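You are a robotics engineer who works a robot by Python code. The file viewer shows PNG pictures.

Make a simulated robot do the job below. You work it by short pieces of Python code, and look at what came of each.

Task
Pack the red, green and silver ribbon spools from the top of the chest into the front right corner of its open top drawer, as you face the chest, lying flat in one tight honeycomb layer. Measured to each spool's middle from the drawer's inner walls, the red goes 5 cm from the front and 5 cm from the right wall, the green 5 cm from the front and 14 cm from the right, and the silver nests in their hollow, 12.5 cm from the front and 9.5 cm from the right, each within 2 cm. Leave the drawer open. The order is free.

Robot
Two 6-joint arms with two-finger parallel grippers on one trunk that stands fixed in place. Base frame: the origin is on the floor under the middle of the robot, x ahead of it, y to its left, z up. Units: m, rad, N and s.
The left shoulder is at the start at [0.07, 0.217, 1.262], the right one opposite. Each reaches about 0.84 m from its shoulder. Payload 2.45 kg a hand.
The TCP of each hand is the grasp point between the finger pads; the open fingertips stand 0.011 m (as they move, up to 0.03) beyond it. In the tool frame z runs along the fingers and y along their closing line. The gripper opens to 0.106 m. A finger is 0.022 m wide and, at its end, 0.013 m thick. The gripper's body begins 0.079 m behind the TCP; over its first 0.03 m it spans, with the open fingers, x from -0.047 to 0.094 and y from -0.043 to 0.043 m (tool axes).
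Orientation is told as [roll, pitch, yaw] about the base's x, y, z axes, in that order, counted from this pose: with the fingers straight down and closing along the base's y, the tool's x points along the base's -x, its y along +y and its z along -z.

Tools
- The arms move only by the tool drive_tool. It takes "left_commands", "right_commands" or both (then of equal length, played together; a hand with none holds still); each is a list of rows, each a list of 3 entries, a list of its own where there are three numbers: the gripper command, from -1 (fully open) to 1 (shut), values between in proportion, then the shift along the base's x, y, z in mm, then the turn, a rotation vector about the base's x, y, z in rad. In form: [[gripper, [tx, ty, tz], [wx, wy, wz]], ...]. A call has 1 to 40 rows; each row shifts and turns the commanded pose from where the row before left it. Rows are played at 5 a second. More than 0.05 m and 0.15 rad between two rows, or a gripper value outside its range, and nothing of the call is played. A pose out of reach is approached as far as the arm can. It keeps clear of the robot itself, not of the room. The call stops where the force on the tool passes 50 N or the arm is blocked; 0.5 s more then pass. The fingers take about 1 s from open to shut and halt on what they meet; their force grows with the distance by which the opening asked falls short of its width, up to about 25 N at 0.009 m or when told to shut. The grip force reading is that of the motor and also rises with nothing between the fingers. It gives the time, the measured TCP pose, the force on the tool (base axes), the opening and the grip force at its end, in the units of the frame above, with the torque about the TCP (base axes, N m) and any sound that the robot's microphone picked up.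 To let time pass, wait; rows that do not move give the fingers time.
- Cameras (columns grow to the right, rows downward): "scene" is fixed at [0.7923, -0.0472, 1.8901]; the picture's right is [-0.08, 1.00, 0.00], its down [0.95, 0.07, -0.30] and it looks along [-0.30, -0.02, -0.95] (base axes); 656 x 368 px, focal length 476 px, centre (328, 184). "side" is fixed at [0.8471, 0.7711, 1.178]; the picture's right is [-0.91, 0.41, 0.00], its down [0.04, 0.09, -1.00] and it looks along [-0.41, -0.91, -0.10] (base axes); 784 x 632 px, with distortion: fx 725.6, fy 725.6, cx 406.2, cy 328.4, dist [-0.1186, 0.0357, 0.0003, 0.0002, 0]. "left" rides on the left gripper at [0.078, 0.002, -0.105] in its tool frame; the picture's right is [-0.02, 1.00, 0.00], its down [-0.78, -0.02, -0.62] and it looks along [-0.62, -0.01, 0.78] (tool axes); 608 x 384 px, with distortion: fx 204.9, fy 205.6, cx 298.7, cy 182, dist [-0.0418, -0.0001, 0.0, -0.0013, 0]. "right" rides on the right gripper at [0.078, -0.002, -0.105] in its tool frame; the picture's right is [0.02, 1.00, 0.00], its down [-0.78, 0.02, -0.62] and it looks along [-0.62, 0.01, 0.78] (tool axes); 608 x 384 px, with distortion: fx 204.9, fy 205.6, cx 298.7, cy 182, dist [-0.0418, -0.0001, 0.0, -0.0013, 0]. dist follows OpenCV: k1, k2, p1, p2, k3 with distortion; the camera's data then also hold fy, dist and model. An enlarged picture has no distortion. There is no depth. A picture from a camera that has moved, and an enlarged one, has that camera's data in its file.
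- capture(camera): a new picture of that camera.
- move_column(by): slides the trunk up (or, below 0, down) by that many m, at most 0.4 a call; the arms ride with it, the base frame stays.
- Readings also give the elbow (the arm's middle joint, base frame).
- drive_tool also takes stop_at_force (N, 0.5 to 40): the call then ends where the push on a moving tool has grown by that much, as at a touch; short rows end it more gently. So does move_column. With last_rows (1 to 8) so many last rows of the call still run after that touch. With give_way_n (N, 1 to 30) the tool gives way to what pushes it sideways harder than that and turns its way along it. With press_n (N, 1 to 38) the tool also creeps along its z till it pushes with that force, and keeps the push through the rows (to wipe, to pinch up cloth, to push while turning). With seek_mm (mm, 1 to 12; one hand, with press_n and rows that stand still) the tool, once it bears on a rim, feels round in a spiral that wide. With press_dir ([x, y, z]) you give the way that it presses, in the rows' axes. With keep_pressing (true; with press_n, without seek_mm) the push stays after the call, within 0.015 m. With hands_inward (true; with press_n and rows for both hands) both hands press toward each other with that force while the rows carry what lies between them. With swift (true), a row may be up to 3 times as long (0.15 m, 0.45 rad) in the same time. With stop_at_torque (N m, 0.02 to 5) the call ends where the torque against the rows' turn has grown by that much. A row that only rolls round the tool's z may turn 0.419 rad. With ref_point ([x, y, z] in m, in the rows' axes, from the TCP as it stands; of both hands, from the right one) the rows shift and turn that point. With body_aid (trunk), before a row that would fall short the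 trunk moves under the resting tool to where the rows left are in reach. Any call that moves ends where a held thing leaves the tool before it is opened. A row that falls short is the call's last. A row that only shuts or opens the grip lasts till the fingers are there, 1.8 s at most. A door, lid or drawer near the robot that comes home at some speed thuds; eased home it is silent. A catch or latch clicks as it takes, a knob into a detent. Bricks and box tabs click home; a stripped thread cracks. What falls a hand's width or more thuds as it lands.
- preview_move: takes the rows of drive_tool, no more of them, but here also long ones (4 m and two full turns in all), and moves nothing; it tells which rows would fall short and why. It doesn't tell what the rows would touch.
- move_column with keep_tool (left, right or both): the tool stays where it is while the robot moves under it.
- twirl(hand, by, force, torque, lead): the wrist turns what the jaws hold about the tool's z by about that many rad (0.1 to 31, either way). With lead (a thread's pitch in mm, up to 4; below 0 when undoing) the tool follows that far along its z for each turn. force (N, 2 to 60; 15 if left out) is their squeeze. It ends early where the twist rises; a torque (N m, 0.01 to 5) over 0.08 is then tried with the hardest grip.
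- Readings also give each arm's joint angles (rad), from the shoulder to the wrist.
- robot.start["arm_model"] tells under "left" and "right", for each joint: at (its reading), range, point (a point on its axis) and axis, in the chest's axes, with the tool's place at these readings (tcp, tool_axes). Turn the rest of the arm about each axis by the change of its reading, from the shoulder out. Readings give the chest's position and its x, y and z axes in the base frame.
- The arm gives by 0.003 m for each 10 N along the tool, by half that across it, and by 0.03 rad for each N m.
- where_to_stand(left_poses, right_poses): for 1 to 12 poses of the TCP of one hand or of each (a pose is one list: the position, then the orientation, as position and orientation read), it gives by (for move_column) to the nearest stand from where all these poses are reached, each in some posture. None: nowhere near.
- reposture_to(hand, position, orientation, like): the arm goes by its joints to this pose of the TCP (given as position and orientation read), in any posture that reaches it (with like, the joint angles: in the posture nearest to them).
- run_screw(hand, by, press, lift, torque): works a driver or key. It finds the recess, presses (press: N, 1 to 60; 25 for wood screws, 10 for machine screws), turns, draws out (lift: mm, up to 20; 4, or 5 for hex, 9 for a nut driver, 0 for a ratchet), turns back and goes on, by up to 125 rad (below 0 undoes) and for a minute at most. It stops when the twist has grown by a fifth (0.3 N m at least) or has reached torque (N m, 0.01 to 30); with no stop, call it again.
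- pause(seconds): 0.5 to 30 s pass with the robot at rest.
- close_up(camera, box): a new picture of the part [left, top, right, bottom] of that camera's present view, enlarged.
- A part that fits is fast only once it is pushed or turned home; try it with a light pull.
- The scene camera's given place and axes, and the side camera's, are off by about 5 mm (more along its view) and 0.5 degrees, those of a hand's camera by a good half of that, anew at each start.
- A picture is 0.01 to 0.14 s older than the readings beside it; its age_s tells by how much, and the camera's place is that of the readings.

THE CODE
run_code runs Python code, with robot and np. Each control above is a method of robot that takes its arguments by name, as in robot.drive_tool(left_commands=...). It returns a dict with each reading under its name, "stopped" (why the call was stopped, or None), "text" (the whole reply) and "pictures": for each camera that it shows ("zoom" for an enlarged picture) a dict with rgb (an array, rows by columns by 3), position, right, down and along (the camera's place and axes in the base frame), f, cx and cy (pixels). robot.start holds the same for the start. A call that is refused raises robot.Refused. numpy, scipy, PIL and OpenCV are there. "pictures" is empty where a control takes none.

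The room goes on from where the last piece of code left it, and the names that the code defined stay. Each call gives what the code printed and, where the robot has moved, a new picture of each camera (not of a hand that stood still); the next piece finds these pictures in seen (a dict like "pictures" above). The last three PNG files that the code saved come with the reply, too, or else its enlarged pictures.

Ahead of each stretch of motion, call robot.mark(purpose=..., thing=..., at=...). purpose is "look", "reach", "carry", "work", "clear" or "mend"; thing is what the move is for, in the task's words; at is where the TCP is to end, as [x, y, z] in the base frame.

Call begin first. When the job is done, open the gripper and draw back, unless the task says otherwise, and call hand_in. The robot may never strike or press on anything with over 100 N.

Request:
begin()

```text
The code runs in /workdir/runs/start0.
t: 0.0
left_position: [0.4011, 0.3346, 1.1787]
left_orientation: [0.0, 0.001, 0.0]
left_wrist_force: [-0.4, -0.8, -0.1]
left_wrist_torque: [-0.04, 0.02, -0.03]
left_gripper_width: 0.1061
left_grip_force: 0.0
left_joint angles: [0.009, 2.396, 0.0, 2.04, 2.342, -1.237, 0.33]
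left_elbow: [0.0981, 0.4163, 1.4819]
right_position: [0.3899, -0.462, 1.1899]
right_orientation: [0.001, 0.0, 0.001]
right_wrist_force: [0.0, -0.3, 0.2]
right_wrist_torque: [-0.01, 0.01, 0.0]
right_gripper_width: 0.106
right_grip_force: 0.1
right_joint angles: [0.344, 1.693, 0.0, 1.822, 1.777, -1.873, 0.262]
right_elbow: [0.0859, -0.5127, 1.3067]
trunk travel left (down, up): [-0.735, 0.205]
chest position: [0.0017, -0.0009, 1.2618]
chest axes: [[1.0, 0.0, -0.002], [0.0, 1.0, 0.0005], [0.002, -0.0005, 1.0]]
at 0 s; pictures: scene, right, left, side
```

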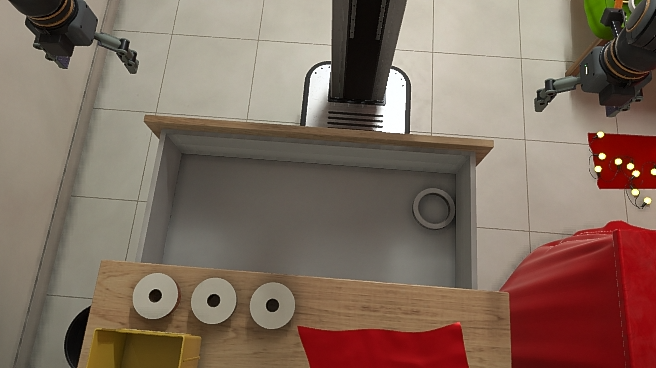

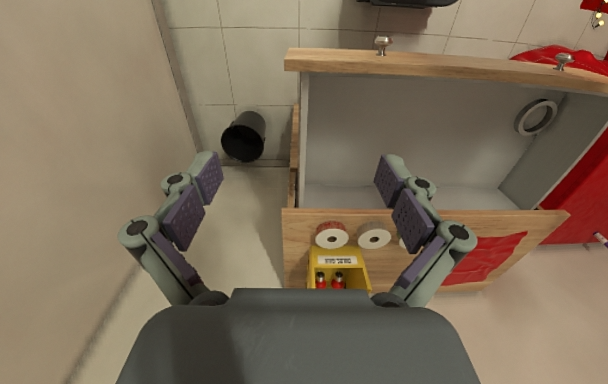

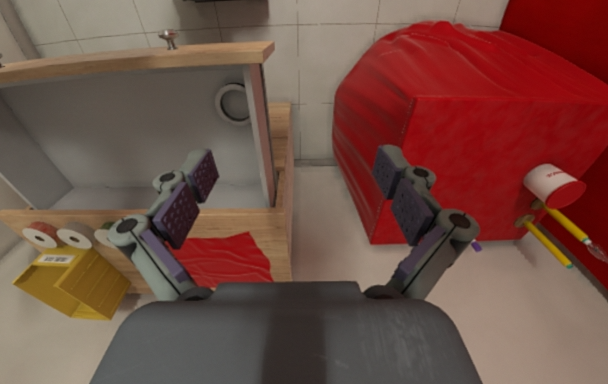

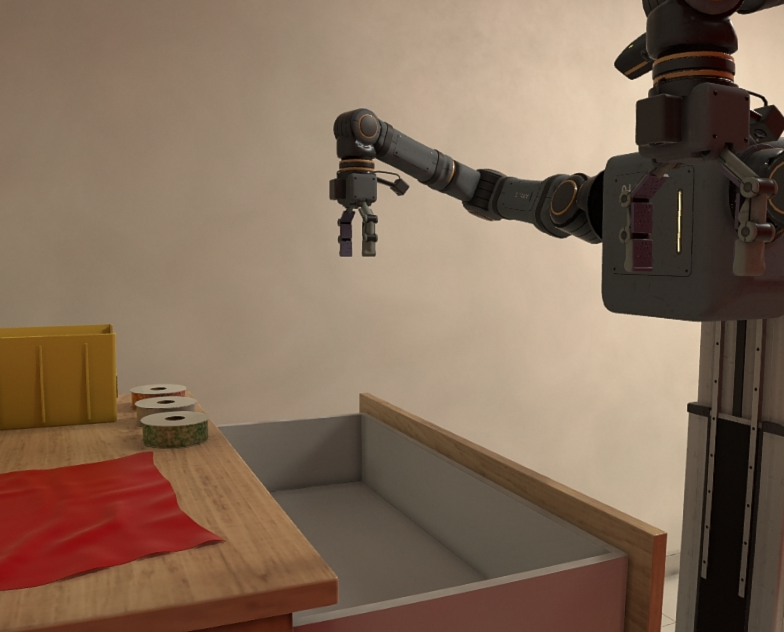

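```python
from PIL import Image
import cv2, json
S=robot.start
print(S.keys())
for k,p in S['pictures'].items():
    print(k,{a:(b if a!='rgb' else b.shape) for a,b in p.items()})
print(S['arm_model'])
z1=robot.close_up(camera='scene',box=[110,230,330,350])['pictures']['zoom']
z2=robot.close_up(camera='scene',box=[120,100,300,280])['pictures']['zoom']
z3=robot.close_up(camera='side',box=[100,360,260,480])['pictures']['zoom']
for z in (z1,z2,z3): print({a:(b if a!='rgb' else b.shape) for a,b in z.items()})
```

```text
dict_keys(['stopped', 'text', 't', 'left_position', 'left_orientation', 'left_wrist_force', 'left_wrist_torque', 'left_gripper_width', 'left_grip_force', 'left_joint angles', 'left_elbow', 'right_position', 'right_orientation', 'right_wrist_force', 'right_wrist_torque', 'right_gripper_width', 'right_grip_force', 'right_joint angles', 'right_elbow', 'trunk travel left (down, up)', 'chest position', 'chest axes', 'pictures', 'arm_model'])
scene {'position': array([ 0.7923, -0.0472,  1.8901]), 'right': array([-0.0777,  0.997 ,  0.    ]), 'down': array([ 0.951 ,  0.0742, -0.3003]), 'along': array([-0.2994, -0.0233, -0.9539]), 'f': 475.8, 'cx': 328.0, 'cy': 184.0, 'age_s': 0.082, 'rgb': (368, 656, 3)}
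right {'position': array([ 0.3138, -0.4642,  1.2952]), 'right': array([-2.140e-02,  9.998e-01,  5.000e-04]), 'down': array([0.7834, 0.0164, 0.6213]), 'along': array([ 0.6211,  0.0136, -0.7836]), 'f': 204.9, 'cx': 298.7, 'cy': 182.0, 'fy': 205.6, 'dist': array([-0.0418, -0.0001,  0.    , -0.0013,  0.    ]), 'model': 'radial', 'age_s': 0.045, 'rgb': (384, 608, 3)}
left {'position': array([0.3252, 0.3386, 1.2837]), 'right': array([2.320e-02, 9.998e-01, 5.000e-04]), 'down': array([ 0.7845, -0.0186,  0.6199]), 'along': array([ 0.6198, -0.014 , -0.7847]), 'f': 204.9, 'cx': 298.7, 'cy': 182.0, 'fy': 205.6, 'dist': array([-0.0418, -0.0001,  0.    , -0.0013,  0.    ]), 'model': 'radial', 'age_s': 0.03, 'rgb': (384, 608, 3)}
side {'position': array([0.8471, 0.7711, 1.178 ]), 'right': array([-0.9103,  0.414 ,  0.    ]), 'down': array([ 0.0408,  0.0896, -0.9951]), 'along': array([-0.412 , -0.9058, -0.0984]), 'f': 725.6, 'cx': 406.2, 'cy': 328.4, 'fy': 725.6, 'dist': array([-0.1186,  0.0357,  0.0003,  0.0002,  0.    ]), 'model': 'radial', 'age_s': 0.051, 'rgb': (632, 784, 3)}
{'left': {'at': [0.0082, 2.39686, 0.0, 2.04081, 2.34258, -1.23814, 0.32987], 'range': [[-1.15192, 2.96706], [-0.40143, 2.56563], [0.0, 0.0], [0.03491, 2.51327], [-2.86234, 2.86234], [-2.00713, 0.95993], [-3.00197, 3.00197]], 'point': [[0.0675, 0.1483, 0.0005], [0.0675, 0.2173, 0.0005], [0.0668, 0.2778, 0.0661], [0.0948, 0.4191, 0.2195], [0.2004, 0.4053, 0.2056], [0.3966, 0.338, 0.1346], [0.3967, 0.3379, 0.0796]], 'axis': [[0.0, -1.0, 0.0005], [0.9999, 0.0, 0.0102], [0.0, 0.0, 0.0], [0.0069, 0.735, -0.6781], [-0.8949, 0.3071, 0.3238], [-0.3246, -0.9459, 0.0], [-0.0027, 0.0009, 1.0]], 'slides': [False, False, False, False, False, False, False], 'tcp': [0.3971, 0.3378, -0.0824], 'tool_axes': [[-1.0, 0.0008, -0.0027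], [0.0008, 1.0, -0.0009], [0.0027, -0.0009, -1.0]]}, 'right': {'at': [0.34453, 1.69279, 0.0, 1.82195, 1.77622, -1.87326, 0.26145], 'range': [[-1.15192, 2.96706], [-0.40143, 2.56563], [0.0, 0.0], [0.03491, 2.51327], [-2.86234, 2.86234], [-2.00713, 0.95993], [-3.00197, 3.00197]], 'point': [[0.0675, -0.147, 0.0006], [0.0675, -0.2161, 0.0007], [0.0638, -0.3047, 0.0109], [0.083, -0.5114, 0.0449], [0.1838, -0.5144, 0.0817], [0.3858, -0.4603, 0.1476], [0.3859, -0.4603, 0.0926]], 'axis': [[0.0, -1.0, 0.0005], [-0.9405, -0.0002, -0.3397], [0.0, 0.0, 0.0], [-0.3372, 0.1221, 0.9335], [0.9213, 0.2468, 0.3005], [0.2584, -0.966, 0.0012], [0.0029, -0.0005, -1.0]], 'slides': [False, False, False, False, False, False, False], 'tcp': [0.3864, -0.4604, -0.0694], 'tool_axes': [[-1.0, 0.0001, -0.0029], [0.0001, 1.0, -0.0005], [0.0029, -0.0005, -1.0]]}}
{'position': array([ 0.7923, -0.0472,  1.8901]), 'right': array([-0.0777,  0.997 ,  0.    ]), 'down': array([ 0.951 ,  0.0742, -0.3003]), 'along': array([-0.2994, -0.0233, -0.9539]), 'f': 1418.7, 'cx': 650.0, 'cy': -132.1, 'age_s': 0.082, 'rgb': (368, 656, 3)}
{'position': array([ 0.7923, -0.0472,  1.8901]), 'right': array([-0.0777,  0.997 ,  0.    ]), 'down': array([ 0.951 ,  0.0742, -0.3003]), 'along': array([-0.2994, -0.0233, -0.9539]), 'f': 972.7, 'cx': 569.2, 'cy': 171.7, 'age_s': 0.082, 'rgb': (368, 656, 3)}
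{'position': array([0.8471, 0.7711, 1.178 ]), 'right': array([-0.9103,  0.414 ,  0.    ]), 'down': array([ 0.0408,  0.0896, -0.9951]), 'along': array([-0.412 , -0.9058, -0.0984]), 'f': 3399.7, 'cx': 1472.6, 'cy': -120.8, 'age_s': 0.051, 'rgb': (636, 784, 3)}
at 0 s; pictures: 002_zoom.png, 003_zoom.png, 004_zoom.png
```

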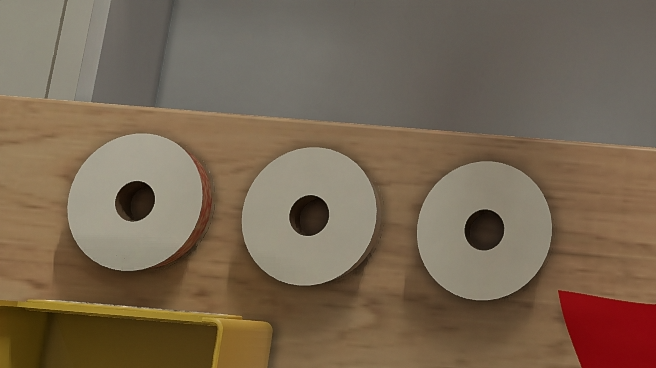

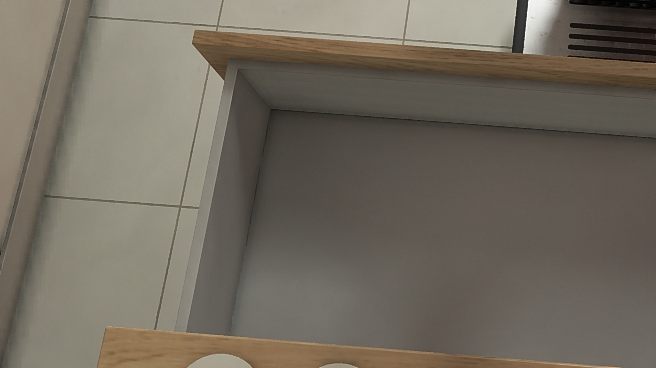

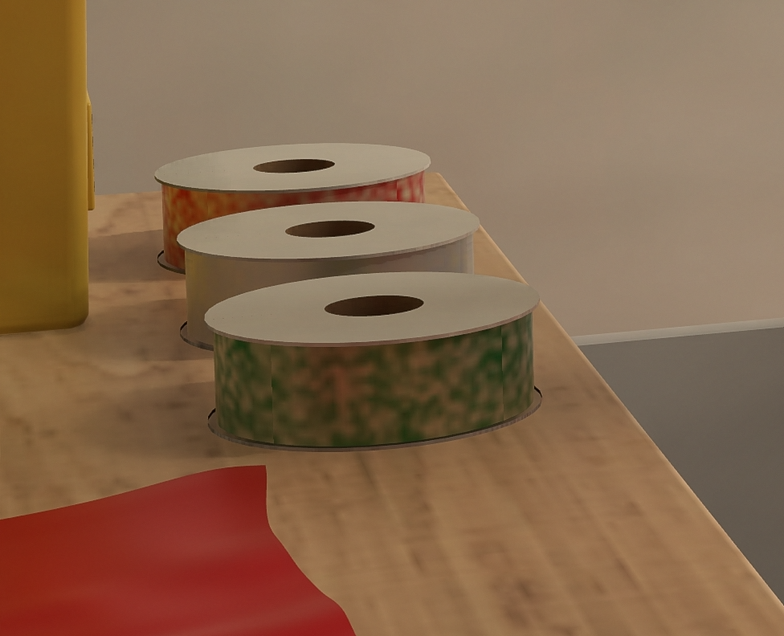

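```python
def ray(p,u,v):
    fx=p['f']; fy=p.get('fy',fx)
    if 'dist' in p:
        K=np.array([[fx,0,p['cx']],[0,fy,p['cy']],[0,0,1]])
        xy=cv2.undistortPointsIter(np.array([[[u,v]]],float),K,np.array(p['dist'],float),None,None,(3,100,1e-9))[0,0]
    else: xy=np.array([(u-p['cx'])/fx,(v-p['cy'])/fy])
    d=xy[0]*np.array(p['right'])+xy[1]*np.array(p['down'])+np.array(p['along'])
    return np.array(p['position']),d/np.linalg.norm(d)
def onz(p,u,v,z):
    o,d=ray(p,u,v); return o+d*(z-o[2])/d[2]
def tri(*obs):
    A=np.zeros((3,3));b=np.zeros(3);R=[]
    for p,u,v in obs:
        o,d=ray(p,u,v);M=np.eye(3)-np.outer(d,d);A+=M;b+=M@o;R.append((o,M))
    X=np.linalg.solve(A,b)
    return X.round(4),[round(float(np.linalg.norm(M@(X-o))),4) for o,M in R]
def proj(p,X):
    X=np.atleast_2d(X)-p['position']
    c=np.stack([X@p['right'],X@p['down'],X@p['along']],1)
    fx=p['f']; fy=p.get('fy',fx)
    K=np.array([[fx,0,p['cx']],[0,fy,p['cy']],[0,0,1]])
    return cv2.projectPoints(c,np.zeros(3),np.zeros(3),K,np.array(p.get('dist',np.zeros(5)),float))[0][:,0]
np.set_printoptions(precision=4,suppress=True)
for n,a,b in (('red',(135,201),(294,165.5)),('silver',(309,215),(330,229)),('green',(484,230),(374,305.5))):
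    print(n,tri((z1,*a),(z3,*b)))
z4=robot.close_up(camera='side',box=[280,380,440,510])['pictures']['zoom']
z5=robot.close_up(camera='right',box=[270,190,430,290])['pictures']['zoom']
z6=robot.close_up(camera='side',box=[280,100,480,270])['pictures']['zoom']
```

```text
red (array([ 0.7472, -0.3746,  0.9776]), [0.0024, 0.0024])
silver (array([ 0.7474, -0.2645,  0.9772]), [0.0022, 0.0022])
green (array([ 0.7479, -0.1542,  0.9772]), [0.0022, 0.0022])
at 0 s; pictures: 005_zoom.png, 006_zoom.png, 007_zoom.png
```

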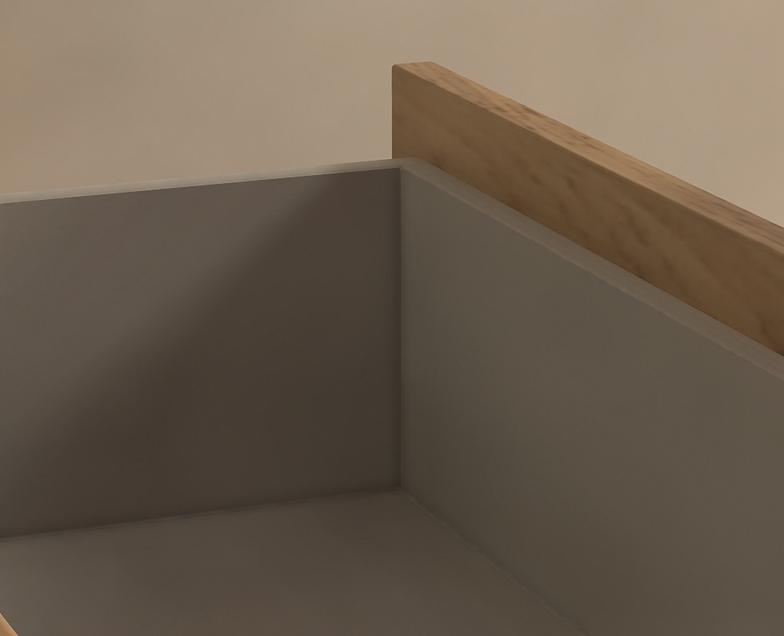

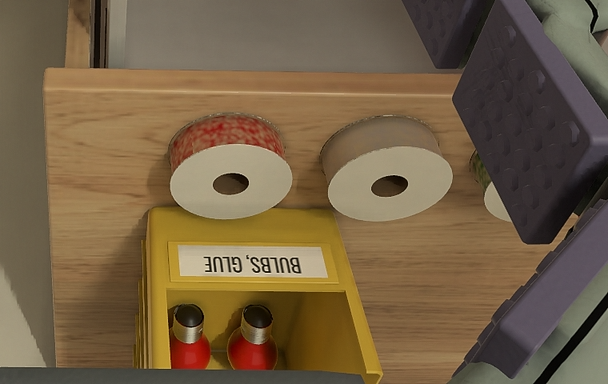

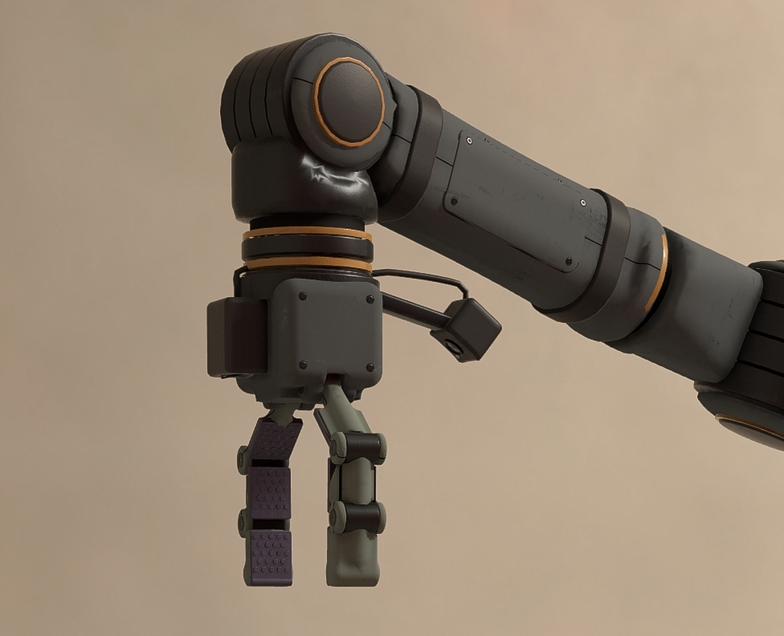

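```python
sc=S['pictures']['scene'];sd=S['pictures']['side'];rc=S['pictures']['right'];lc=S['pictures']['left']
print('floor corner',tri((z2,271.5,109),(z4,401,488)))
print('top inner corner',tri((z2,238,68),(z4,401,168)))
print('front top corner inner',tri((z2,192,44),(z4,393,66)))
print('front top corner outer',tri((z2,195,30),(z4,432,62)))
print('red3',tri((z1,135,201),(z3,294,165.5),(z5,231,184)))
print('sil3',tri((z1,309,215),(z3,330,229),(z5,389,186)))
for n,pts in (('red',[(67,203),(203,203),(135,133),(135,271)]),('green',[(416.5,230),(552,230),(484,161),(484,300)]),('hole',[(464,230),(504,230)])):
    print(n,[onz(z1,*q,0.977) for q in pts])
z7=robot.close_up(camera='right',box=[270,30,430,220])['pictures']['zoom']
z8=robot.close_up(camera='scene',box=[380,120,520,310])['pictures']['zoom']
z9=robot.close_up(camera='side',box=[590,80,784,290])['pictures']['zoom']
```

```text
floor corner (array([ 0.3854, -0.4476,  0.7664]), [0.0017, 0.0017])
top inner corner (array([ 0.3843, -0.4489,  0.8901]), [0.0019, 0.0019])
front top corner inner (array([ 0.3718, -0.4916,  0.9206]), [0.0026, 0.0026])
front top corner outer (array([ 0.3553, -0.4915,  0.921 ]), [0.0024, 0.0024])
red3 (array([ 0.7474, -0.3716,  0.9794]), [0.0034, 0.0026, 0.0019])
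sil3 (array([ 0.7475, -0.2623,  0.9789]), [0.0029, 0.0024, 0.0017])
red [array([ 0.7541, -0.4174,  0.977 ]), array([ 0.7475, -0.3322,  0.977 ]), array([ 0.7078, -0.3829,  0.977 ]), array([ 0.7914, -0.3671,  0.977 ])]
green [array([ 0.7534, -0.1965,  0.977 ]), array([ 0.7468, -0.1121,  0.977 ]), array([ 0.708 , -0.1592,  0.977 ]), array([ 0.7917, -0.1497,  0.977 ])]
hole [array([ 0.7511, -0.1669,  0.977 ]), array([ 0.7492, -0.142 ,  0.977 ])]
at 0 s; pictures: 008_zoom.png, 009_zoom.png, 010_zoom.png
```

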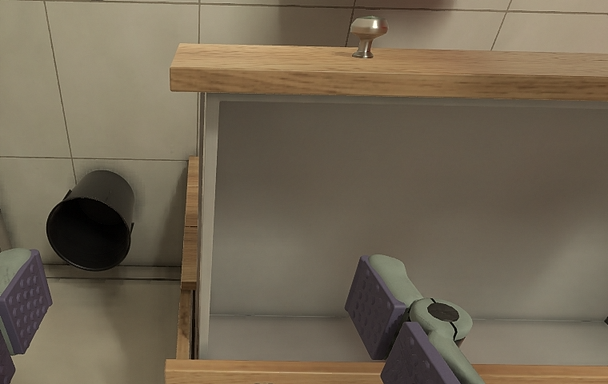

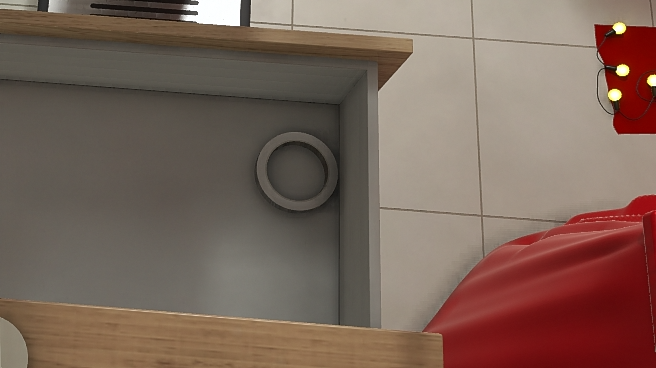

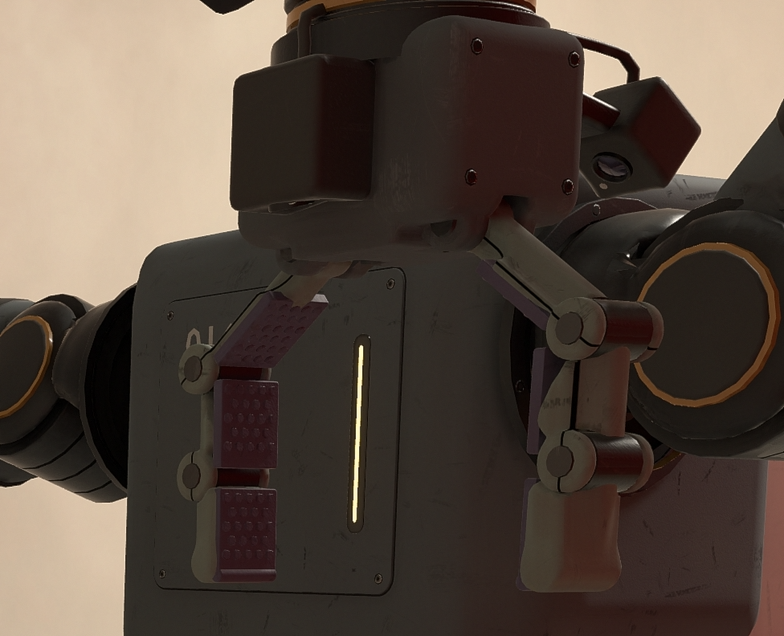

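```python
from scipy.spatial.transform import Rotation as Rot
from scipy.optimize import least_squares
M=S['arm_model']['right']
R0=np.diag([-1.,1,-1])
def Rtool(yaw,tilt):
    # camera on the upper side: hand body leans toward tool -x.  yaw in deg
    return Rot.from_euler('xyz',[0,np.radians(tilt),np.radians(yaw)]).as_matrix()@R0
def rpy(R): return Rot.from_matrix(R@R0.T).as_euler('xyz')
def Rof(o): return Rot.from_euler('xyz',o).as_matrix()@R0
def fk(q,chest=np.array(S['chest position'])):
    T=np.eye(4);pts=[]
    for i in range(7):
        a=np.array(M['axis'][i]);p=np.array(M['point'][i])
        pts.append((T@np.r_[p,1])[:3]+chest)
        if np.linalg.norm(a)<.5: continue
        r=Rot.from_rotvec(a/np.linalg.norm(a)*(q[i]-M['at'][i])).as_matrix()
        A=np.eye(4);A[:3,:3]=r;A[:3,3]=p-r@p;T=T@A
    return (T@np.r_[M['tcp'],1])[:3]+chest,T[:3,:3]@np.array(M['tool_axes']).T,np.array(pts)
def ik(P,R,q0,dz=0):
    ch=np.array(S['chest position'])+[0,0,dz]
    def f(x):
        q=np.insert(x,2,0);p,r,_=fk(q,ch)
        return np.r_[(p-P)*5,Rot.from_matrix(r@R.T).as_rotvec()]
    s=least_squares(f,np.delete(q0,2))
    return np.insert(s.x,2,0),np.linalg.norm(s.fun)
q0=np.array(S['right_joint angles'])
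print(Rtool(180,30))
def chain(seq,q,dz=0):
    cur=seq[0]
    for nx in seq[1:]:
        for t in np.linspace(0,1,12)[1:]:
            w=np.array(cur)*(1-t)+np.array(nx)*t
            q,e=ik(w[:3],Rtool(w[3],w[4]),q,dz)
        print(nx,q.round(2),round(e,4),'elbow',fk(q)[2][3].round(2));cur=nx
    return q
for tilt in (30,35):
    print(tilt)
    chain([[.39,-.462,1.19,0,0],[.70,-.36,1.05,160,tilt],[.74,-.372,.97,160,tilt],[.45,-.385,1.0,45,tilt],[.445,-.39,.785,45,tilt],[.5,-.3,1.0,90,tilt],[.74,-.154,.97,160,tilt],[.445,-.3,.785,40,tilt],[.74,-.263,.97,160,tilt],[.505,-.353,1.0,170,tilt],[.505,-.353,.785,175,tilt]],q0)
print('bin',[onz(z1,*q,1.075) for q in [(20,302),(225,318)]],onz(z1,270,322,.948))
print('bin top corner',tri((z1,222,320),(sd,113,325)))
print('top edge',tri((z2,106,328),(z5,46,88)),onz(z1,0,97,.948),onz(z1,656,147,.948))
print('floor front edge',onz(z2,271.5,109,.766),onz(z2,655,137,.766),onz(z8,340,104,.766))
print('floor right edge',onz(z2,231,333,.766))
za=robot.close_up(camera='scene',box=[20,10,150,90])['pictures']['zoom']
zb=robot.close_up(camera='side',box=[320,185,400,265])['pictures']['zoom']
zc=robot.close_up(camera='side',box=[40,300,230,455])['pictures']['zoom']
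```

```text
[[ 0.866 -0.     0.5  ]
 [-0.    -1.    -0.   ]
 [ 0.5    0.    -0.866]]
30
[0.7, -0.36, 1.05, 160, 30] [-0.96  2.89  0.    1.24  2.68 -0.45 -2.66] 0.0 elbow [ 0.32 -0.29  1.4 ]
[0.74, -0.372, 0.97, 160, 30] [-1.31  2.92  0.    0.84  2.89 -0.48 -2.83] 0.0 elbow [ 0.36 -0.28  1.31]
[0.45, -0.385, 1.0, 45, 30] [-0.87  2.85  0.    1.61  2.43 -1.09 -0.5 ] 0.0 elbow [ 0.31 -0.3   1.42]
[0.445, -0.39, 0.785, 45, 30] [-1.51  2.92  0.    1.2   2.52 -0.84 -0.49] 0.0 elbow [ 0.36 -0.28  1.25]
[0.5, -0.3, 1.0, 90, 30] [-0.81  3.24  0.    1.77  2.43 -0.73 -0.92] 0.0 elbow [ 0.3  -0.19  1.45]
[0.74, -0.154, 0.97, 160, 30] [-1.29  3.33  0.    0.87  2.74 -0.55 -2.3 ] 0.0 elbow [ 0.36 -0.16  1.31]
[0.445, -0.3, 0.785, 40, 30] [-1.5   3.11  0.    1.22  2.69 -0.88 -0.36] 0.0 elbow [ 0.37 -0.23  1.25]
[0.74, -0.263, 0.97, 160, 30] [-1.26  3.12  0.    0.95  2.76 -0.46 -2.51] 0.0 elbow [ 0.36 -0.22  1.33]
[0.505, -0.353, 1.0, 170, 30] [-0.54  2.3   0.    2.11  1.09 -0.5  -1.69] 0.0 elbow [ 0.2  -0.44  1.42]
[0.505, -0.353, 0.785, 175, 30] [-1.36  2.69  0.    1.69 -0.23 -0.43 -0.15] 0.0 elbow [ 0.34 -0.35  1.29]
35
[0.7, -0.36, 1.05, 160, 35] [-0.93  2.89  0.    1.33  2.44 -0.32 -2.43] 0.0 elbow [ 0.32 -0.29  1.41]
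[0.74, -0.372, 0.97, 160, 35] [-1.26  2.92  0.    0.97  2.71 -0.32 -2.66] 0.0 elbow [ 0.35 -0.28  1.32]
[0.45, -0.385, 1.0, 45, 35] [-0.92  2.9   0.    1.56  2.44 -1.16 -0.5 ] 0.0 elbow [ 0.32 -0.29  1.41]
[0.445, -0.39, 0.785, 45, 35] [-1.56  2.96  0.    1.11  2.52 -0.95 -0.48] 0.0 elbow [ 0.36 -0.27  1.24]
[0.5, -0.3, 1.0, 90, 35] [-0.84  3.3   0.    1.76  2.38 -0.77 -0.84] 0.0 elbow [ 0.31 -0.17  1.44]
[0.74, -0.154, 0.97, 160, 35] [-1.26  3.35  0.    0.98  2.53 -0.44 -2.08] 0.0 elbow [ 0.36 -0.15  1.32]
[0.445, -0.3, 0.785, 40, 35] [-1.56  3.14  0.    1.11  2.69 -1.01 -0.36] 0.0 elbow [ 0.37 -0.22  1.24]
[0.74, -0.263, 0.97, 160, 35] [-1.23  3.13  0.    1.06  2.52 -0.34 -2.26] 0.0 elbow [ 0.36 -0.22  1.34]
[0.505, -0.353, 1.0, 170, 35] [-0.53  2.2   0.    2.16  0.84 -0.57 -1.53] 0.0 elbow [ 0.18 -0.46  1.4 ]
[0.505, -0.353, 0.785, 175, 35] [-1.38  2.68  0.    1.72 -0.26 -0.56 -0.13] 0.0 elbow [ 0.34 -0.35  1.28]
bin [array([ 0.8126, -0.3927,  1.075 ]), array([ 0.8122, -0.279 ,  1.075 ])] [ 0.8155 -0.2864  0.948 ]
bin top corner (array([ 0.812 , -0.277 ,  1.0869]), [0.001, 0.001])
top edge (array([ 0.6887, -0.4996,  0.9501]), [0.0034, 0.0034]) [ 0.6887 -0.4872  0.948 ] [ 0.6875 -0.0514  0.948 ]
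floor front edge [ 0.387 -0.448  0.766] [0.3869 0.0267 0.766 ] [0.3877 0.242  0.766 ]
floor right edge [ 0.6639 -0.4477  0.766 ]
at 0 s; pictures: 011_zoom.png, 012_zoom.png, 013_zoom.png
```

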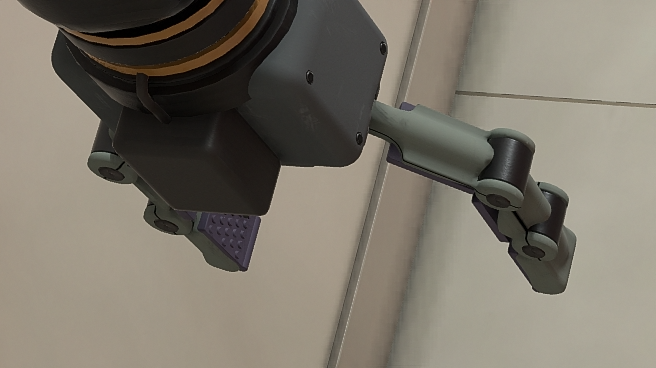

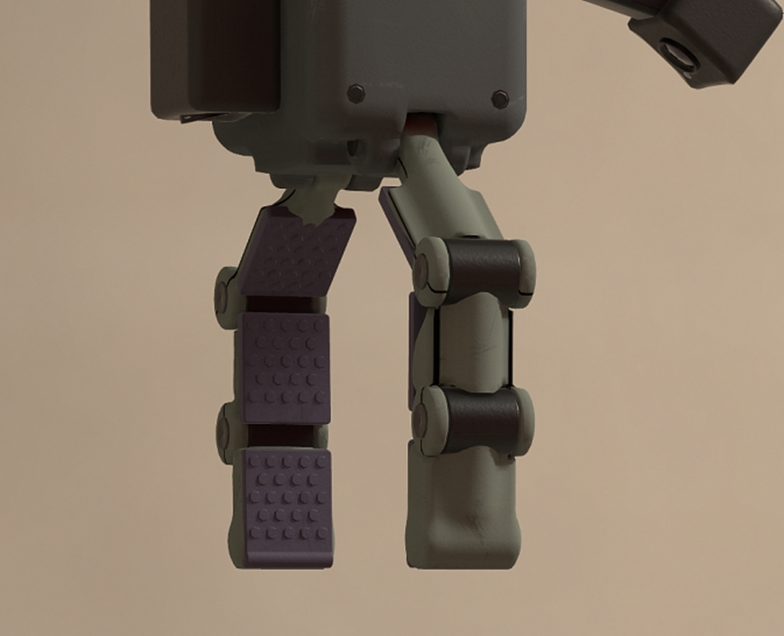

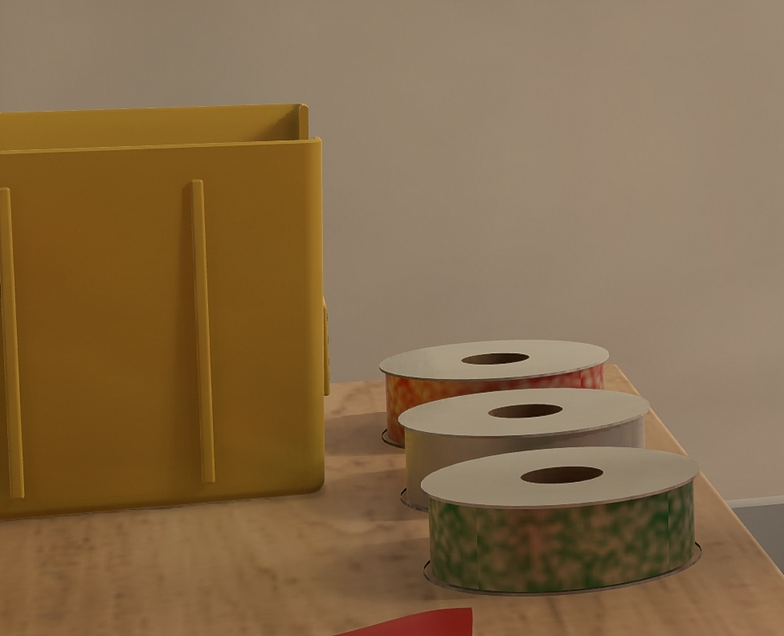

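```python
lim=np.array(M['range'])
rng=np.random.default_rng(0)
def allik(P,R,dz=0,n=14):
    out=[]
    for k in range(n):
        q,e=ik(np.array(P),R,rng.uniform(lim[:,0],lim[:,1]),dz)
        q=(q+np.pi)%(2*np.pi)-np.pi
        if e<1e-4 and np.all(q>=lim[:,0]-1e-6) and np.all(q<=lim[:,1]+1e-6) and not any(np.allclose(q,o,atol=.02) for o in out): out.append(q)
    return out
for e in (0.035,0.2,.3,.4,.5,.6,.7,.8):
    q=q0.copy();q[3]=e;pts=fk(q)[2];print(e,np.linalg.norm(pts[5]-pts[1]).round(4))
import time;t=time.time()
for P,yaw,tilt,dz in [([.74,-.372,.97],165,25,0),([.74,-.154,.97],165,25,0),([.445,-.39,.79],45,25,0),([.445,-.39,.79],45,25,.1),([.445,-.3,.79],40,25,0),([.505,-.353,.79],175,25,0)]:
    print(P,yaw,tilt,dz)
    for q in allik(P,Rtool(yaw,tilt),dz):
        pts=fk(q,np.array(S['chest position'])+[0,0,dz])[2]
        print('   ',q.round(2),pts[3].round(3),pts[5].round(3))
print(time.time()-t)
```

```text
0.035 0.6209
0.2 0.6228
0.3 0.6219
0.4 0.6194
0.5 0.6154
0.6 0.6098
0.7 0.6027
0.8 0.5942
[0.74, -0.372, 0.97] 165 25 0
[0.74, -0.154, 0.97] 165 25 0
    [ 1.   -0.16  0.    0.77 -0.25 -1.37 -2.76] [ 0.332 -0.17   1.129] [ 0.651 -0.13   1.167]
[0.445, -0.39, 0.79] 45 25 0
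    [ 0.32  0.26  0.    1.29 -0.09 -1.9  -0.92] [ 0.188 -0.295  0.999] [ 0.51  -0.325  0.987]
[0.445, -0.39, 0.79] 45 25 0.1
    [ 0.41  0.2   0.    0.85 -0.15 -1.55 -0.87] [ 0.213 -0.277  1.108] [ 0.51  -0.325  0.987]
[0.445, -0.3, 0.79] 40 25 0
    [ 0.32  0.06  0.    1.33 -0.25 -1.97 -0.79] [ 0.192 -0.235  0.99 ] [ 0.515 -0.241  0.987]
[0.505, -0.353, 0.79] 175 25 0
    [-0.03  0.45  0.    1.67  0.39 -1.2  -3.  ] [ 0.09  -0.347  0.994] [ 0.414 -0.345  0.987]
1.5050337314605713
at 0 s; pictures: none, as the robot has not moved
```

```python
Pr=np.array(S['right_position']);Pl=np.array(S['left_position'])
print('right far pad tip corners',proj(zb,[Pr+[.011,-.053,-.011],Pr+[-.011,-.053,-.011]]),'seen ~ (246,568),(333,568)')
print('left far pad tip corners',proj(z9,[Pl+[.011,-.053,-.011],Pl+[-.011,-.053,-.011]]),'seen ~ (217,582),(277,581)')
def check(seq,q,dz,n=6,verbose=False):
    cur=seq[0]
    for nx in seq[1:]:
        mm=9
        for t in np.linspace(0,1,n+1)[1:]:
            w=np.array(cur)*(1-t)+np.array(nx)*t
            q,e=ik(w[:3],Rtool(w[3],w[4]),q,dz)
            m=np.delete(np.minimum(q-lim[:,0],lim[:,1]-q),2).min();mm=min(mm,m)
        print(nx,q.round(2),round(e,4),'margin',round(mm,2),'elbow',fk(q,np.array(S['chest position'])+[0,0,dz])[2][3].round(2));cur=nx
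    return q
for dz in (0.04,0.06):
    print(dz)
    check([[.71,-.355,1.06,148,27],[.71,-.355,1.06,148,27],[.742,-.369,.976,148,27],[.64,-.34,1.01,140,27],[.53,-.33,.87,70,27],[.47,-.365,.83,45,27],[.445,-.39,.793,45,27],[.455,-.38,.84,45,27],[.58,-.27,.95,110,27],[.72,-.15,1.03,160,25],[.742,-.152,.976,160,25],[.53,-.25,.87,70,25],[.445,-.302,.793,40,25],[.455,-.295,.84,40,25],[.742,-.26,.976,160,25],[.55,-.33,.95,165,25],[.51,-.35,.793,170,25]],np.array([1.,.2,0,.8,0,-1.3,-2.7]),dz)
qg,e=ik(np.array([.71,-.355,1.06]),Rtool(148,27),np.array([1.,.2,0,.8,0,-1.3,-2.7]),.06)
for t in np.linspace(0,1,11):
    p,r,pts=fk(q0*(1-t)+qg*t,np.array(S['chest position'])+[0,0,.06]);print(p,r[:,2],pts[3])
print('wall foot',onz(sc,18,345,0),onz(sc,108,40,0))
print(robot.where_to_stand(right_poses=[list(P)+list(rpy(Rtool(y,t))) for P,y,t in [([.742,-.369,.976],148,27),([.445,-.39,.793],45,27),([.455,-.38,.84],45,27),([.742,-.152,.976],160,25),([.445,-.302,.793],40,25),([.455,-.295,.84],40,25),([.742,-.26,.976],160,25),([.51,-.35,.793],170,25)]])['text'])
```

```text
right far pad tip corners [[223.1504 566.712 ]
 [310.9171 566.7339]] seen ~ (246,568),(333,568)
left far pad tip corners [[204.416  575.6195]
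 [261.2103 575.1209]] seen ~ (217,582),(277,581)
0.04
[0.71, -0.355, 1.06, 148, 27] [ 0.93  0.18  0.    1.05 -0.09 -1.56 -2.72] 0.0 margin 0.28 elbow [ 0.32 -0.27  1.15]
[0.742, -0.369, 0.976, 148, 27] [ 1.05  0.17  0.    0.56 -0.11 -1.19 -2.69] 0.0 margin 0.28 elbow [ 0.34 -0.27  1.18]
[0.64, -0.34, 1.01, 140, 27] [ 0.62  0.16  0.    1.42 -0.14 -1.66 -2.55] 0.0 margin 0.33 elbow [ 0.26 -0.26  1.08]
[0.53, -0.33, 0.87, 70, 27] [ 0.51  0.05  0.    1.17 -0.42 -1.82 -1.32] 0.0 margin 0.19 elbow [ 0.24 -0.23  1.06]
[0.47, -0.365, 0.83, 45, 27] [ 0.43  0.17  0.    1.15 -0.21 -1.89 -0.92] 0.0 margin 0.12 elbow [ 0.22 -0.27  1.05]
[0.445, -0.39, 0.793, 45, 27] [ 0.35  0.23  0.    1.13 -0.16 -1.79 -0.91] 0.0 margin 0.14 elbow [ 0.2  -0.28  1.04]
[0.455, -0.38, 0.84, 45, 27] [ 0.37  0.22  0.    1.25 -0.17 -1.93 -0.93] 0.0 margin 0.08 elbow [ 0.2  -0.28  1.04]
[0.58, -0.27, 0.95, 110, 27] [ 0.49 -0.11  0.    1.44 -0.55 -1.75 -2.03] 0.0 margin 0.08 elbow [ 0.23 -0.19  1.06]
[0.72, -0.15, 1.03, 160, 25] [ 0.93 -0.19  0.    0.95 -0.31 -1.5  -2.7 ] 0.0 margin 0.21 elbow [ 0.32 -0.16  1.15]
[0.742, -0.152, 0.976, 160, 25] [ 1.03 -0.17  0.    0.62 -0.29 -1.27 -2.63] 0.0 margin 0.21 elbow [ 0.34 -0.17  1.18]
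[0.53, -0.25, 0.87, 70, 25] [ 0.5  -0.12  0.    1.18 -0.52 -1.84 -1.26] 0.0 margin 0.17 elbow [ 0.24 -0.18  1.06]
[0.445, -0.302, 0.793, 40, 25] [ 0.33  0.06  0.    1.2  -0.24 -1.86 -0.76] 0.0 margin 0.14 elbow [ 0.19 -0.23  1.03]
[0.455, -0.295, 0.84, 40, 25] [ 0.36  0.05  0.    1.31 -0.26 -1.99 -0.79] 0.0 margin 0.02 elbow [ 0.2  -0.23  1.03]
[0.742, -0.26, 0.976, 160, 25] [ 0.98  0.02  0.    0.72 -0.13 -1.29 -2.8 ] 0.0 margin 0.1 elbow [ 0.33 -0.22  1.16]
[0.55, -0.33, 0.95, 165, 25] [ 0.21  0.36  0.    1.8   0.25 -1.59 -2.82] 0.0 margin 0.12 elbow [ 0.16 -0.32  1.04]
[0.51, -0.35, 0.793, 170, 25] [-0.    0.36  0.    1.55  0.28 -1.12 -2.95] 0.0 margin 0.05 elbow [ 0.1  -0.32  1.02]
0.06
[0.71, -0.355, 1.06, 148, 27] [ 0.9   0.18  0.    1.04 -0.09 -1.52 -2.71] 0.0 margin 0.29 elbow [ 0.32 -0.27  1.16]
[0.742, -0.369, 0.976, 148, 27] [ 1.07  0.17  0.    0.46 -0.12 -1.11 -2.68] 0.0 margin 0.29 elbow [ 0.34 -0.27  1.21]
[0.64, -0.34, 1.01, 140, 27] [ 0.6   0.16  0.    1.4  -0.14 -1.62 -2.54] 0.0 margin 0.34 elbow [ 0.26 -0.26  1.1 ]
[0.53, -0.33, 0.87, 70, 27] [ 0.51  0.04  0.    1.11 -0.41 -1.76 -1.3 ] 0.0 margin 0.25 elbow [ 0.24 -0.23  1.08]
[0.47, -0.365, 0.83, 45, 27] [ 0.44  0.16  0.    1.07 -0.21 -1.82 -0.9 ] 0.0 margin 0.19 elbow [ 0.22 -0.27  1.07]
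[0.445, -0.39, 0.793, 45, 27] [ 0.37  0.21  0.    1.04 -0.16 -1.72 -0.89] 0.0 margin 0.2 elbow [ 0.2  -0.28  1.06]
[0.455, -0.38, 0.84, 45, 27] [ 0.37  0.21  0.    1.18 -0.17 -1.87 -0.92] 0.0 margin 0.14 elbow [ 0.2  -0.28  1.06]
[0.58, -0.27, 0.95, 110, 27] [ 0.47 -0.1   0.    1.41 -0.55 -1.7  -2.  ] 0.0 margin 0.14 elbow [ 0.23 -0.19  1.07]
[0.72, -0.15, 1.03, 160, 25] [ 0.91 -0.19  0.    0.93 -0.31 -1.45 -2.69] 0.0 margin 0.21 elbow [ 0.32 -0.16  1.17]
[0.742, -0.152, 0.976, 160, 25] [ 1.03 -0.16  0.    0.54 -0.3  -1.2  -2.61] 0.0 margin 0.21 elbow [ 0.34 -0.17  1.2 ]
[0.53, -0.25, 0.87, 70, 25] [ 0.5  -0.11  0.    1.12 -0.51 -1.79 -1.23] 0.0 margin 0.2 elbow [ 0.24 -0.18  1.08]
[0.445, -0.302, 0.793, 40, 25] [ 0.34  0.06  0.    1.12 -0.24 -1.79 -0.74] 0.0 margin 0.2 elbow [ 0.2  -0.23  1.05]
[0.455, -0.295, 0.84, 40, 25] [ 0.36  0.04  0.    1.24 -0.26 -1.93 -0.77] 0.0 margin 0.08 elbow [ 0.2  -0.23  1.05]
[0.742, -0.26, 0.976, 160, 25] [ 0.97  0.02  0.    0.66 -0.14 -1.23 -2.79] 0.0 margin 0.16 elbow [ 0.33 -0.22  1.18]
[0.55, -0.33, 0.95, 165, 25] [ 0.19  0.35  0.    1.77  0.23 -1.53 -2.83] 0.0 margin 0.12 elbow [ 0.15 -0.32  1.05]
[0.51, -0.35, 0.793, 170, 25] [ 0.    0.34  0.    1.48  0.27 -1.06 -2.98] 0.0 margin 0.03 elbow [ 0.1  -0.32  1.04]
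[ 0.3881 -0.4612  1.2523] [ 0.0024  0.0001 -1.    ] [ 0.0847 -0.5123  1.3668]
[ 0.4259 -0.4878  1.238 ] [ 0.1353  0.0016 -0.9908] [ 0.0998 -0.5144  1.3261]
[ 0.462  -0.5103  1.22  ] [ 0.2405 -0.0067 -0.9706] [ 0.1194 -0.5097  1.2876]
[ 0.4967 -0.5265  1.198 ] [ 0.3172 -0.023  -0.9481] [ 0.1426 -0.4982  1.2524]
[ 0.5305 -0.5342  1.1727] [ 0.3673 -0.0448 -0.929 ] [ 0.1686 -0.4804  1.2218]
[ 0.5636 -0.5318  1.1454] [ 0.3943 -0.0698 -0.9163] [ 0.1963 -0.4564  1.1964]
[ 0.5961 -0.5181  1.1184] [ 0.4033 -0.0969 -0.9099] [ 0.2246 -0.427   1.1771]
[ 0.6277 -0.4929  1.094 ] [ 0.4    -0.1262 -0.9078] [ 0.252  -0.3928  1.1642]
[ 0.6578 -0.4566  1.0748] [ 0.3911 -0.1589 -0.9065] [ 0.2774 -0.3545  1.1578]
[ 0.6856 -0.4101  1.0629] [ 0.3836 -0.1967 -0.9023] [ 0.2995 -0.3131  1.1579]
[ 0.71  -0.355  1.06 ] [ 0.385  -0.2406 -0.891 ] [ 0.3171 -0.2695  1.1639]
wall foot [ 0.9231 -1.2072  0.    ] [-0.4151 -1.157   0.    ]
by: None
at 0 s; pictures: scene, side
```

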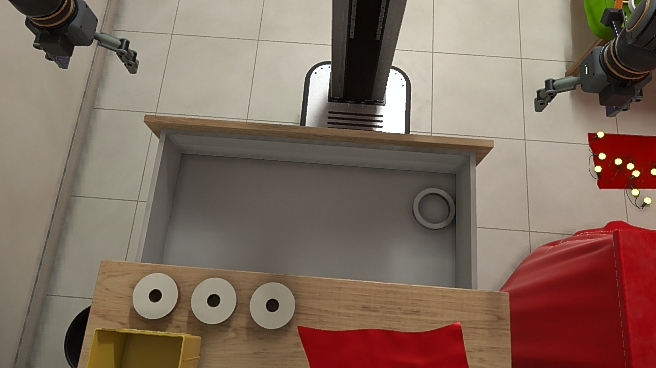

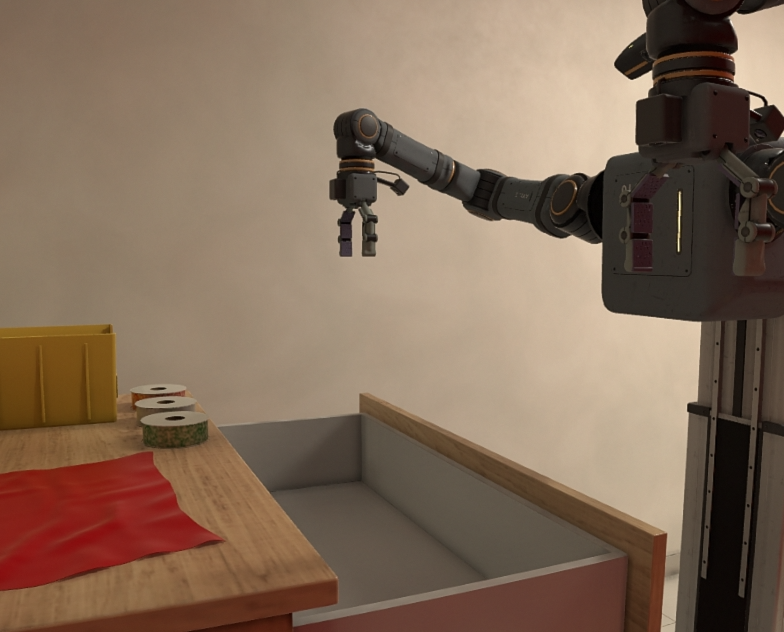

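```python
def wts(L): return robot.where_to_stand(right_poses=[[float(a) for a in list(P)+list(rpy(Rtool(y,t)))] for P,y,t in L])['text']
L=[([.742,-.369,.976],148,27),([.445,-.39,.793],45,27),([.455,-.38,.84],45,27),([.742,-.152,.976],160,25),([.445,-.302,.793],40,25),([.455,-.295,.84],40,25),([.742,-.26,.976],160,25),([.51,-.35,.793],170,25)]
for l in L: print(l,wts([l]))
```

```text
([0.742, -0.369, 0.976], 148, 27) by: None
([0.445, -0.39, 0.793], 45, 27) by: 0.0
([0.455, -0.38, 0.84], 45, 27) by: 0.1
([0.742, -0.152, 0.976], 160, 25) by: None
([0.445, -0.302, 0.793], 40, 25) by: 0.0
([0.455, -0.295, 0.84], 40, 25) by: 0.1
([0.742, -0.26, 0.976], 160, 25) by: -0.1
([0.51, -0.35, 0.793], 170, 25) by: 0.0
at 0 s; pictures: scene, side
```

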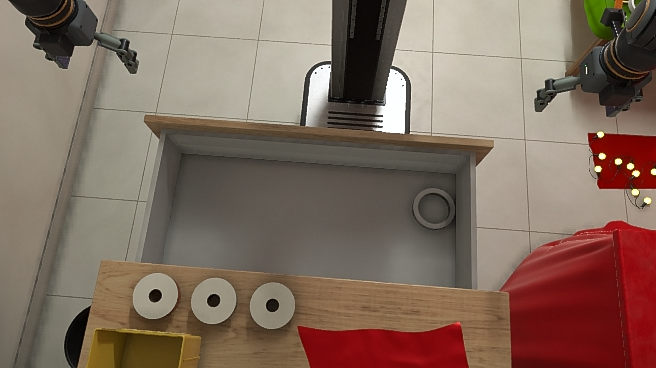

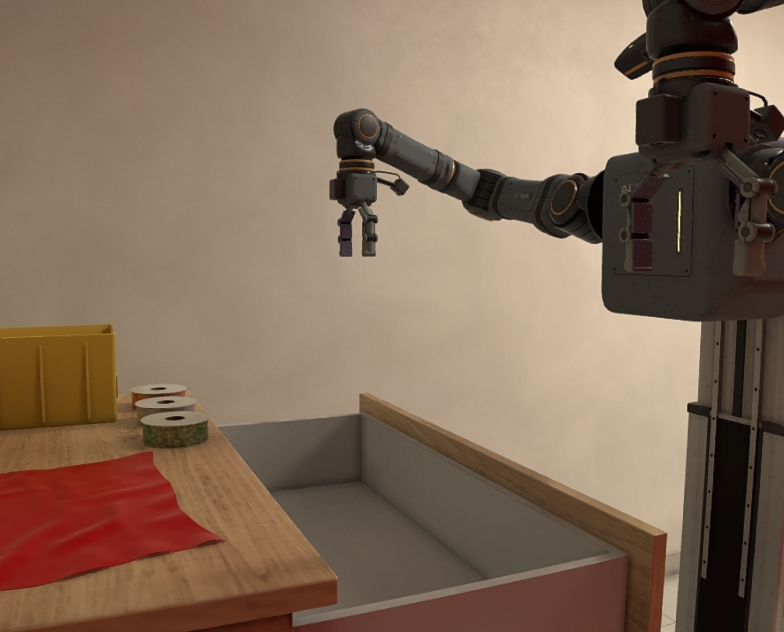

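```python
def prev_to(P,R,cur=S):
    Pc=np.array(cur['right_position']);Rc=Rof(cur['right_orientation'])
    return robot.preview_move(right_commands=[[-1,list(map(float,(np.array(P)-Pc)*1000)),list(map(float,Rot.from_matrix(R@Rc.T).as_rotvec()))]])['text']
for tl in (24,27,30,33,36,40):
    print(tl,wts([([.742,-.369,.976],150,tl)]),prev_to([.742,-.369,.976],Rtool(150,tl)))
# how far does the elbow straighten in plain rows?
for d in (100,130,150,170,190):
    P=Pr+np.array([.8,-.6,0])*d/1000*1.2
    q,e=ik(P,R0,q0);print(d,q.round(2),round(e,4),prev_to(P,R0))
```

```text
24 by: None right hand would fall short: row 1 (row 1: joint 2 at its end (1 is at the shoulder); short by 0.273 m and 1.693 rad; another posture of the arm reaches the last pose; with body_aid the robot looks for a place from which the rows are in reach)
27 by: None right hand would fall short: row 1 (row 1: joint 2 at its end (1 is at the shoulder); short by 0.275 m and 1.71 rad; another posture of the arm reaches the last pose; with body_aid the robot looks for a place from which the rows are in reach)
30 by: -0.1 right hand would fall short: row 1 (row 1: joint 2 at its end (1 is at the shoulder); short by 0.28 m and 1.728 rad; another posture of the arm reaches the last pose; with body_aid the robot looks for a place from which the rows are in reach)
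33 by: -0.1 right hand would fall short: row 1 (row 1: joint 2 at its end (1 is at the shoulder); short by 0.283 m and 1.745 rad; another posture of the arm reaches the last pose; with body_aid the robot looks for a place from which the rows are in reach)
36 by: -0.1 right hand would fall short: row 1 (row 1: joint 2 at its end (1 is at the shoulder); short by 0.286 m and 1.78 rad; another posture of the arm reaches the last pose; with body_aid the robot looks for a place from which the rows are in reach)
40 by: -0.1 right hand would fall short: row 1 (row 1: joint 2 at its end (1 is at the shoulder); short by 0.29 m and 1.815 rad; another posture of the arm reaches the last pose; with body_aid the robot looks for a place from which the rows are in reach)
100 [-0.42  2.33  0.    1.21  2.41 -1.41 -0.26] 0.0 every row is in reach
130 [-0.63  2.41  0.    0.96  2.57 -1.44 -0.4 ] 0.0 every row is in reach
150 [-0.8   2.46  0.    0.72  2.69 -1.5  -0.5 ] 0.0 every row is in reach
170 [-1.16  2.51  0.    0.19  2.9  -1.71 -0.63] 0.0058 every row is in reach
190 [-1.17  2.51  0.    0.19  2.9  -1.65 -0.63] 0.0858 right hand would fall short: row 1 (row 1: joint 4 at its end (1 is at the shoulder); short by 0.024 m and 0.0 rad; no clear posture reaches the last pose from here; it does with the tool turned by [0.0, -0.524, 0.0] rad about the base axes; with body_aid the robot looks for a place from which the rows are in reach)
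at 0 s; pictures: scene, side
```

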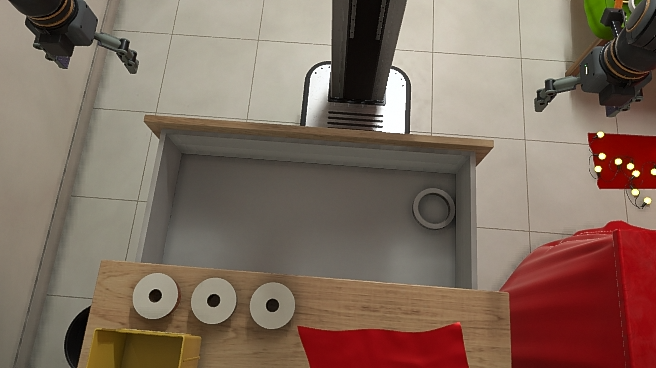

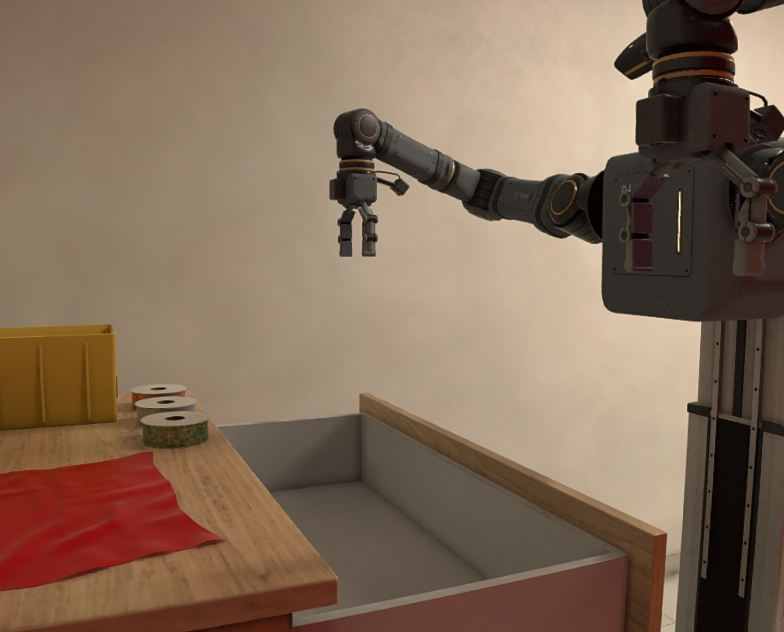

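```python
robot.mark(purpose='reach',thing='red ribbon spool',at=[.742,-.369,.976])
r=robot.move_column(by=0.05);print(r['text'])
Pg=np.array([.722,-.358,1.05])
qg,e=ik(Pg,Rtool(147,27),np.array([1.,.2,0,.8,0,-1.3,-2.7]),.05)
r=robot.reposture_to(hand='right',position=Pg.tolist(),orientation=rpy(Rtool(147,27)).tolist(),like=qg.tolist());print(r['text'])
```

```text
t: 1.2
left_position: [0.403, 0.3367, 1.2279]
left_orientation: [0.0, 0.002, -0.002]
left_wrist_force: [-0.3, -0.3, -0.6]
left_wrist_torque: [-0.01, -0.02, 0.01]
left_gripper_width: 0.1061
left_grip_force: 0.2
left_joint angles: [0.007, 2.398, 0.0, 2.04, 2.344, -1.239, 0.328]
left_elbow: [0.0991, 0.4181, 1.531]
right_position: [0.3928, -0.461, 1.2382]
right_orientation: [0.003, 0.002, 0.001]
right_wrist_force: [0.5, -0.1, 0.0]
right_wrist_torque: [0.01, 0.04, -0.01]
right_gripper_width: 0.106
right_grip_force: 0.1
right_joint angles: [0.344, 1.693, 0.0, 1.822, 1.777, -1.873, 0.262]
right_elbow: [0.0846, -0.5112, 1.3573]
trunk travel left (down, up): [-0.785, 0.155]
chest position: [0.0023, -0.0008, 1.3105]
chest axes: [[1.0, 0.0, -0.0023], [0.0, 1.0, 0.0007], [0.0023, -0.0007, 1.0]]
t: 5.5
left_position: [0.4024, 0.3382, 1.2283]
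left_orientation: [0.0, 0.001, 0.0]
left_wrist_force: [-0.1, 0.7, 0.4]
left_wrist_torque: [0.0, -0.01, 0.0]
left_gripper_width: 0.1061
left_grip_force: 0.0
left_joint angles: [0.014, 2.395, 0.0, 2.044, 2.34, -1.243, 0.332]
left_elbow: [0.0968, 0.4187, 1.5298]
right_position: [0.721, -0.3586, 1.0495]
right_orientation: [0.001, 0.471, 2.563]
right_wrist_force: [0.0, -0.4, -0.1]
right_wrist_torque: [-0.03, 0.0, 0.03]
right_gripper_width: 0.106
right_grip_force: 0.1
right_joint angles: [0.944, 0.176, 0.0, 0.967, -0.098, -1.491, -2.697]
right_elbow: [0.3252, -0.2698, 1.1637]
trunk travel left (down, up): [-0.785, 0.155]
chest position: [0.0052, -0.0008, 1.3113]
chest axes: [[1.0, 0.0, -0.0031], [0.0, 1.0, -0.0003], [0.0031, 0.0003, 1.0]]
at 6 s; pictures: scene, right, left, side
```

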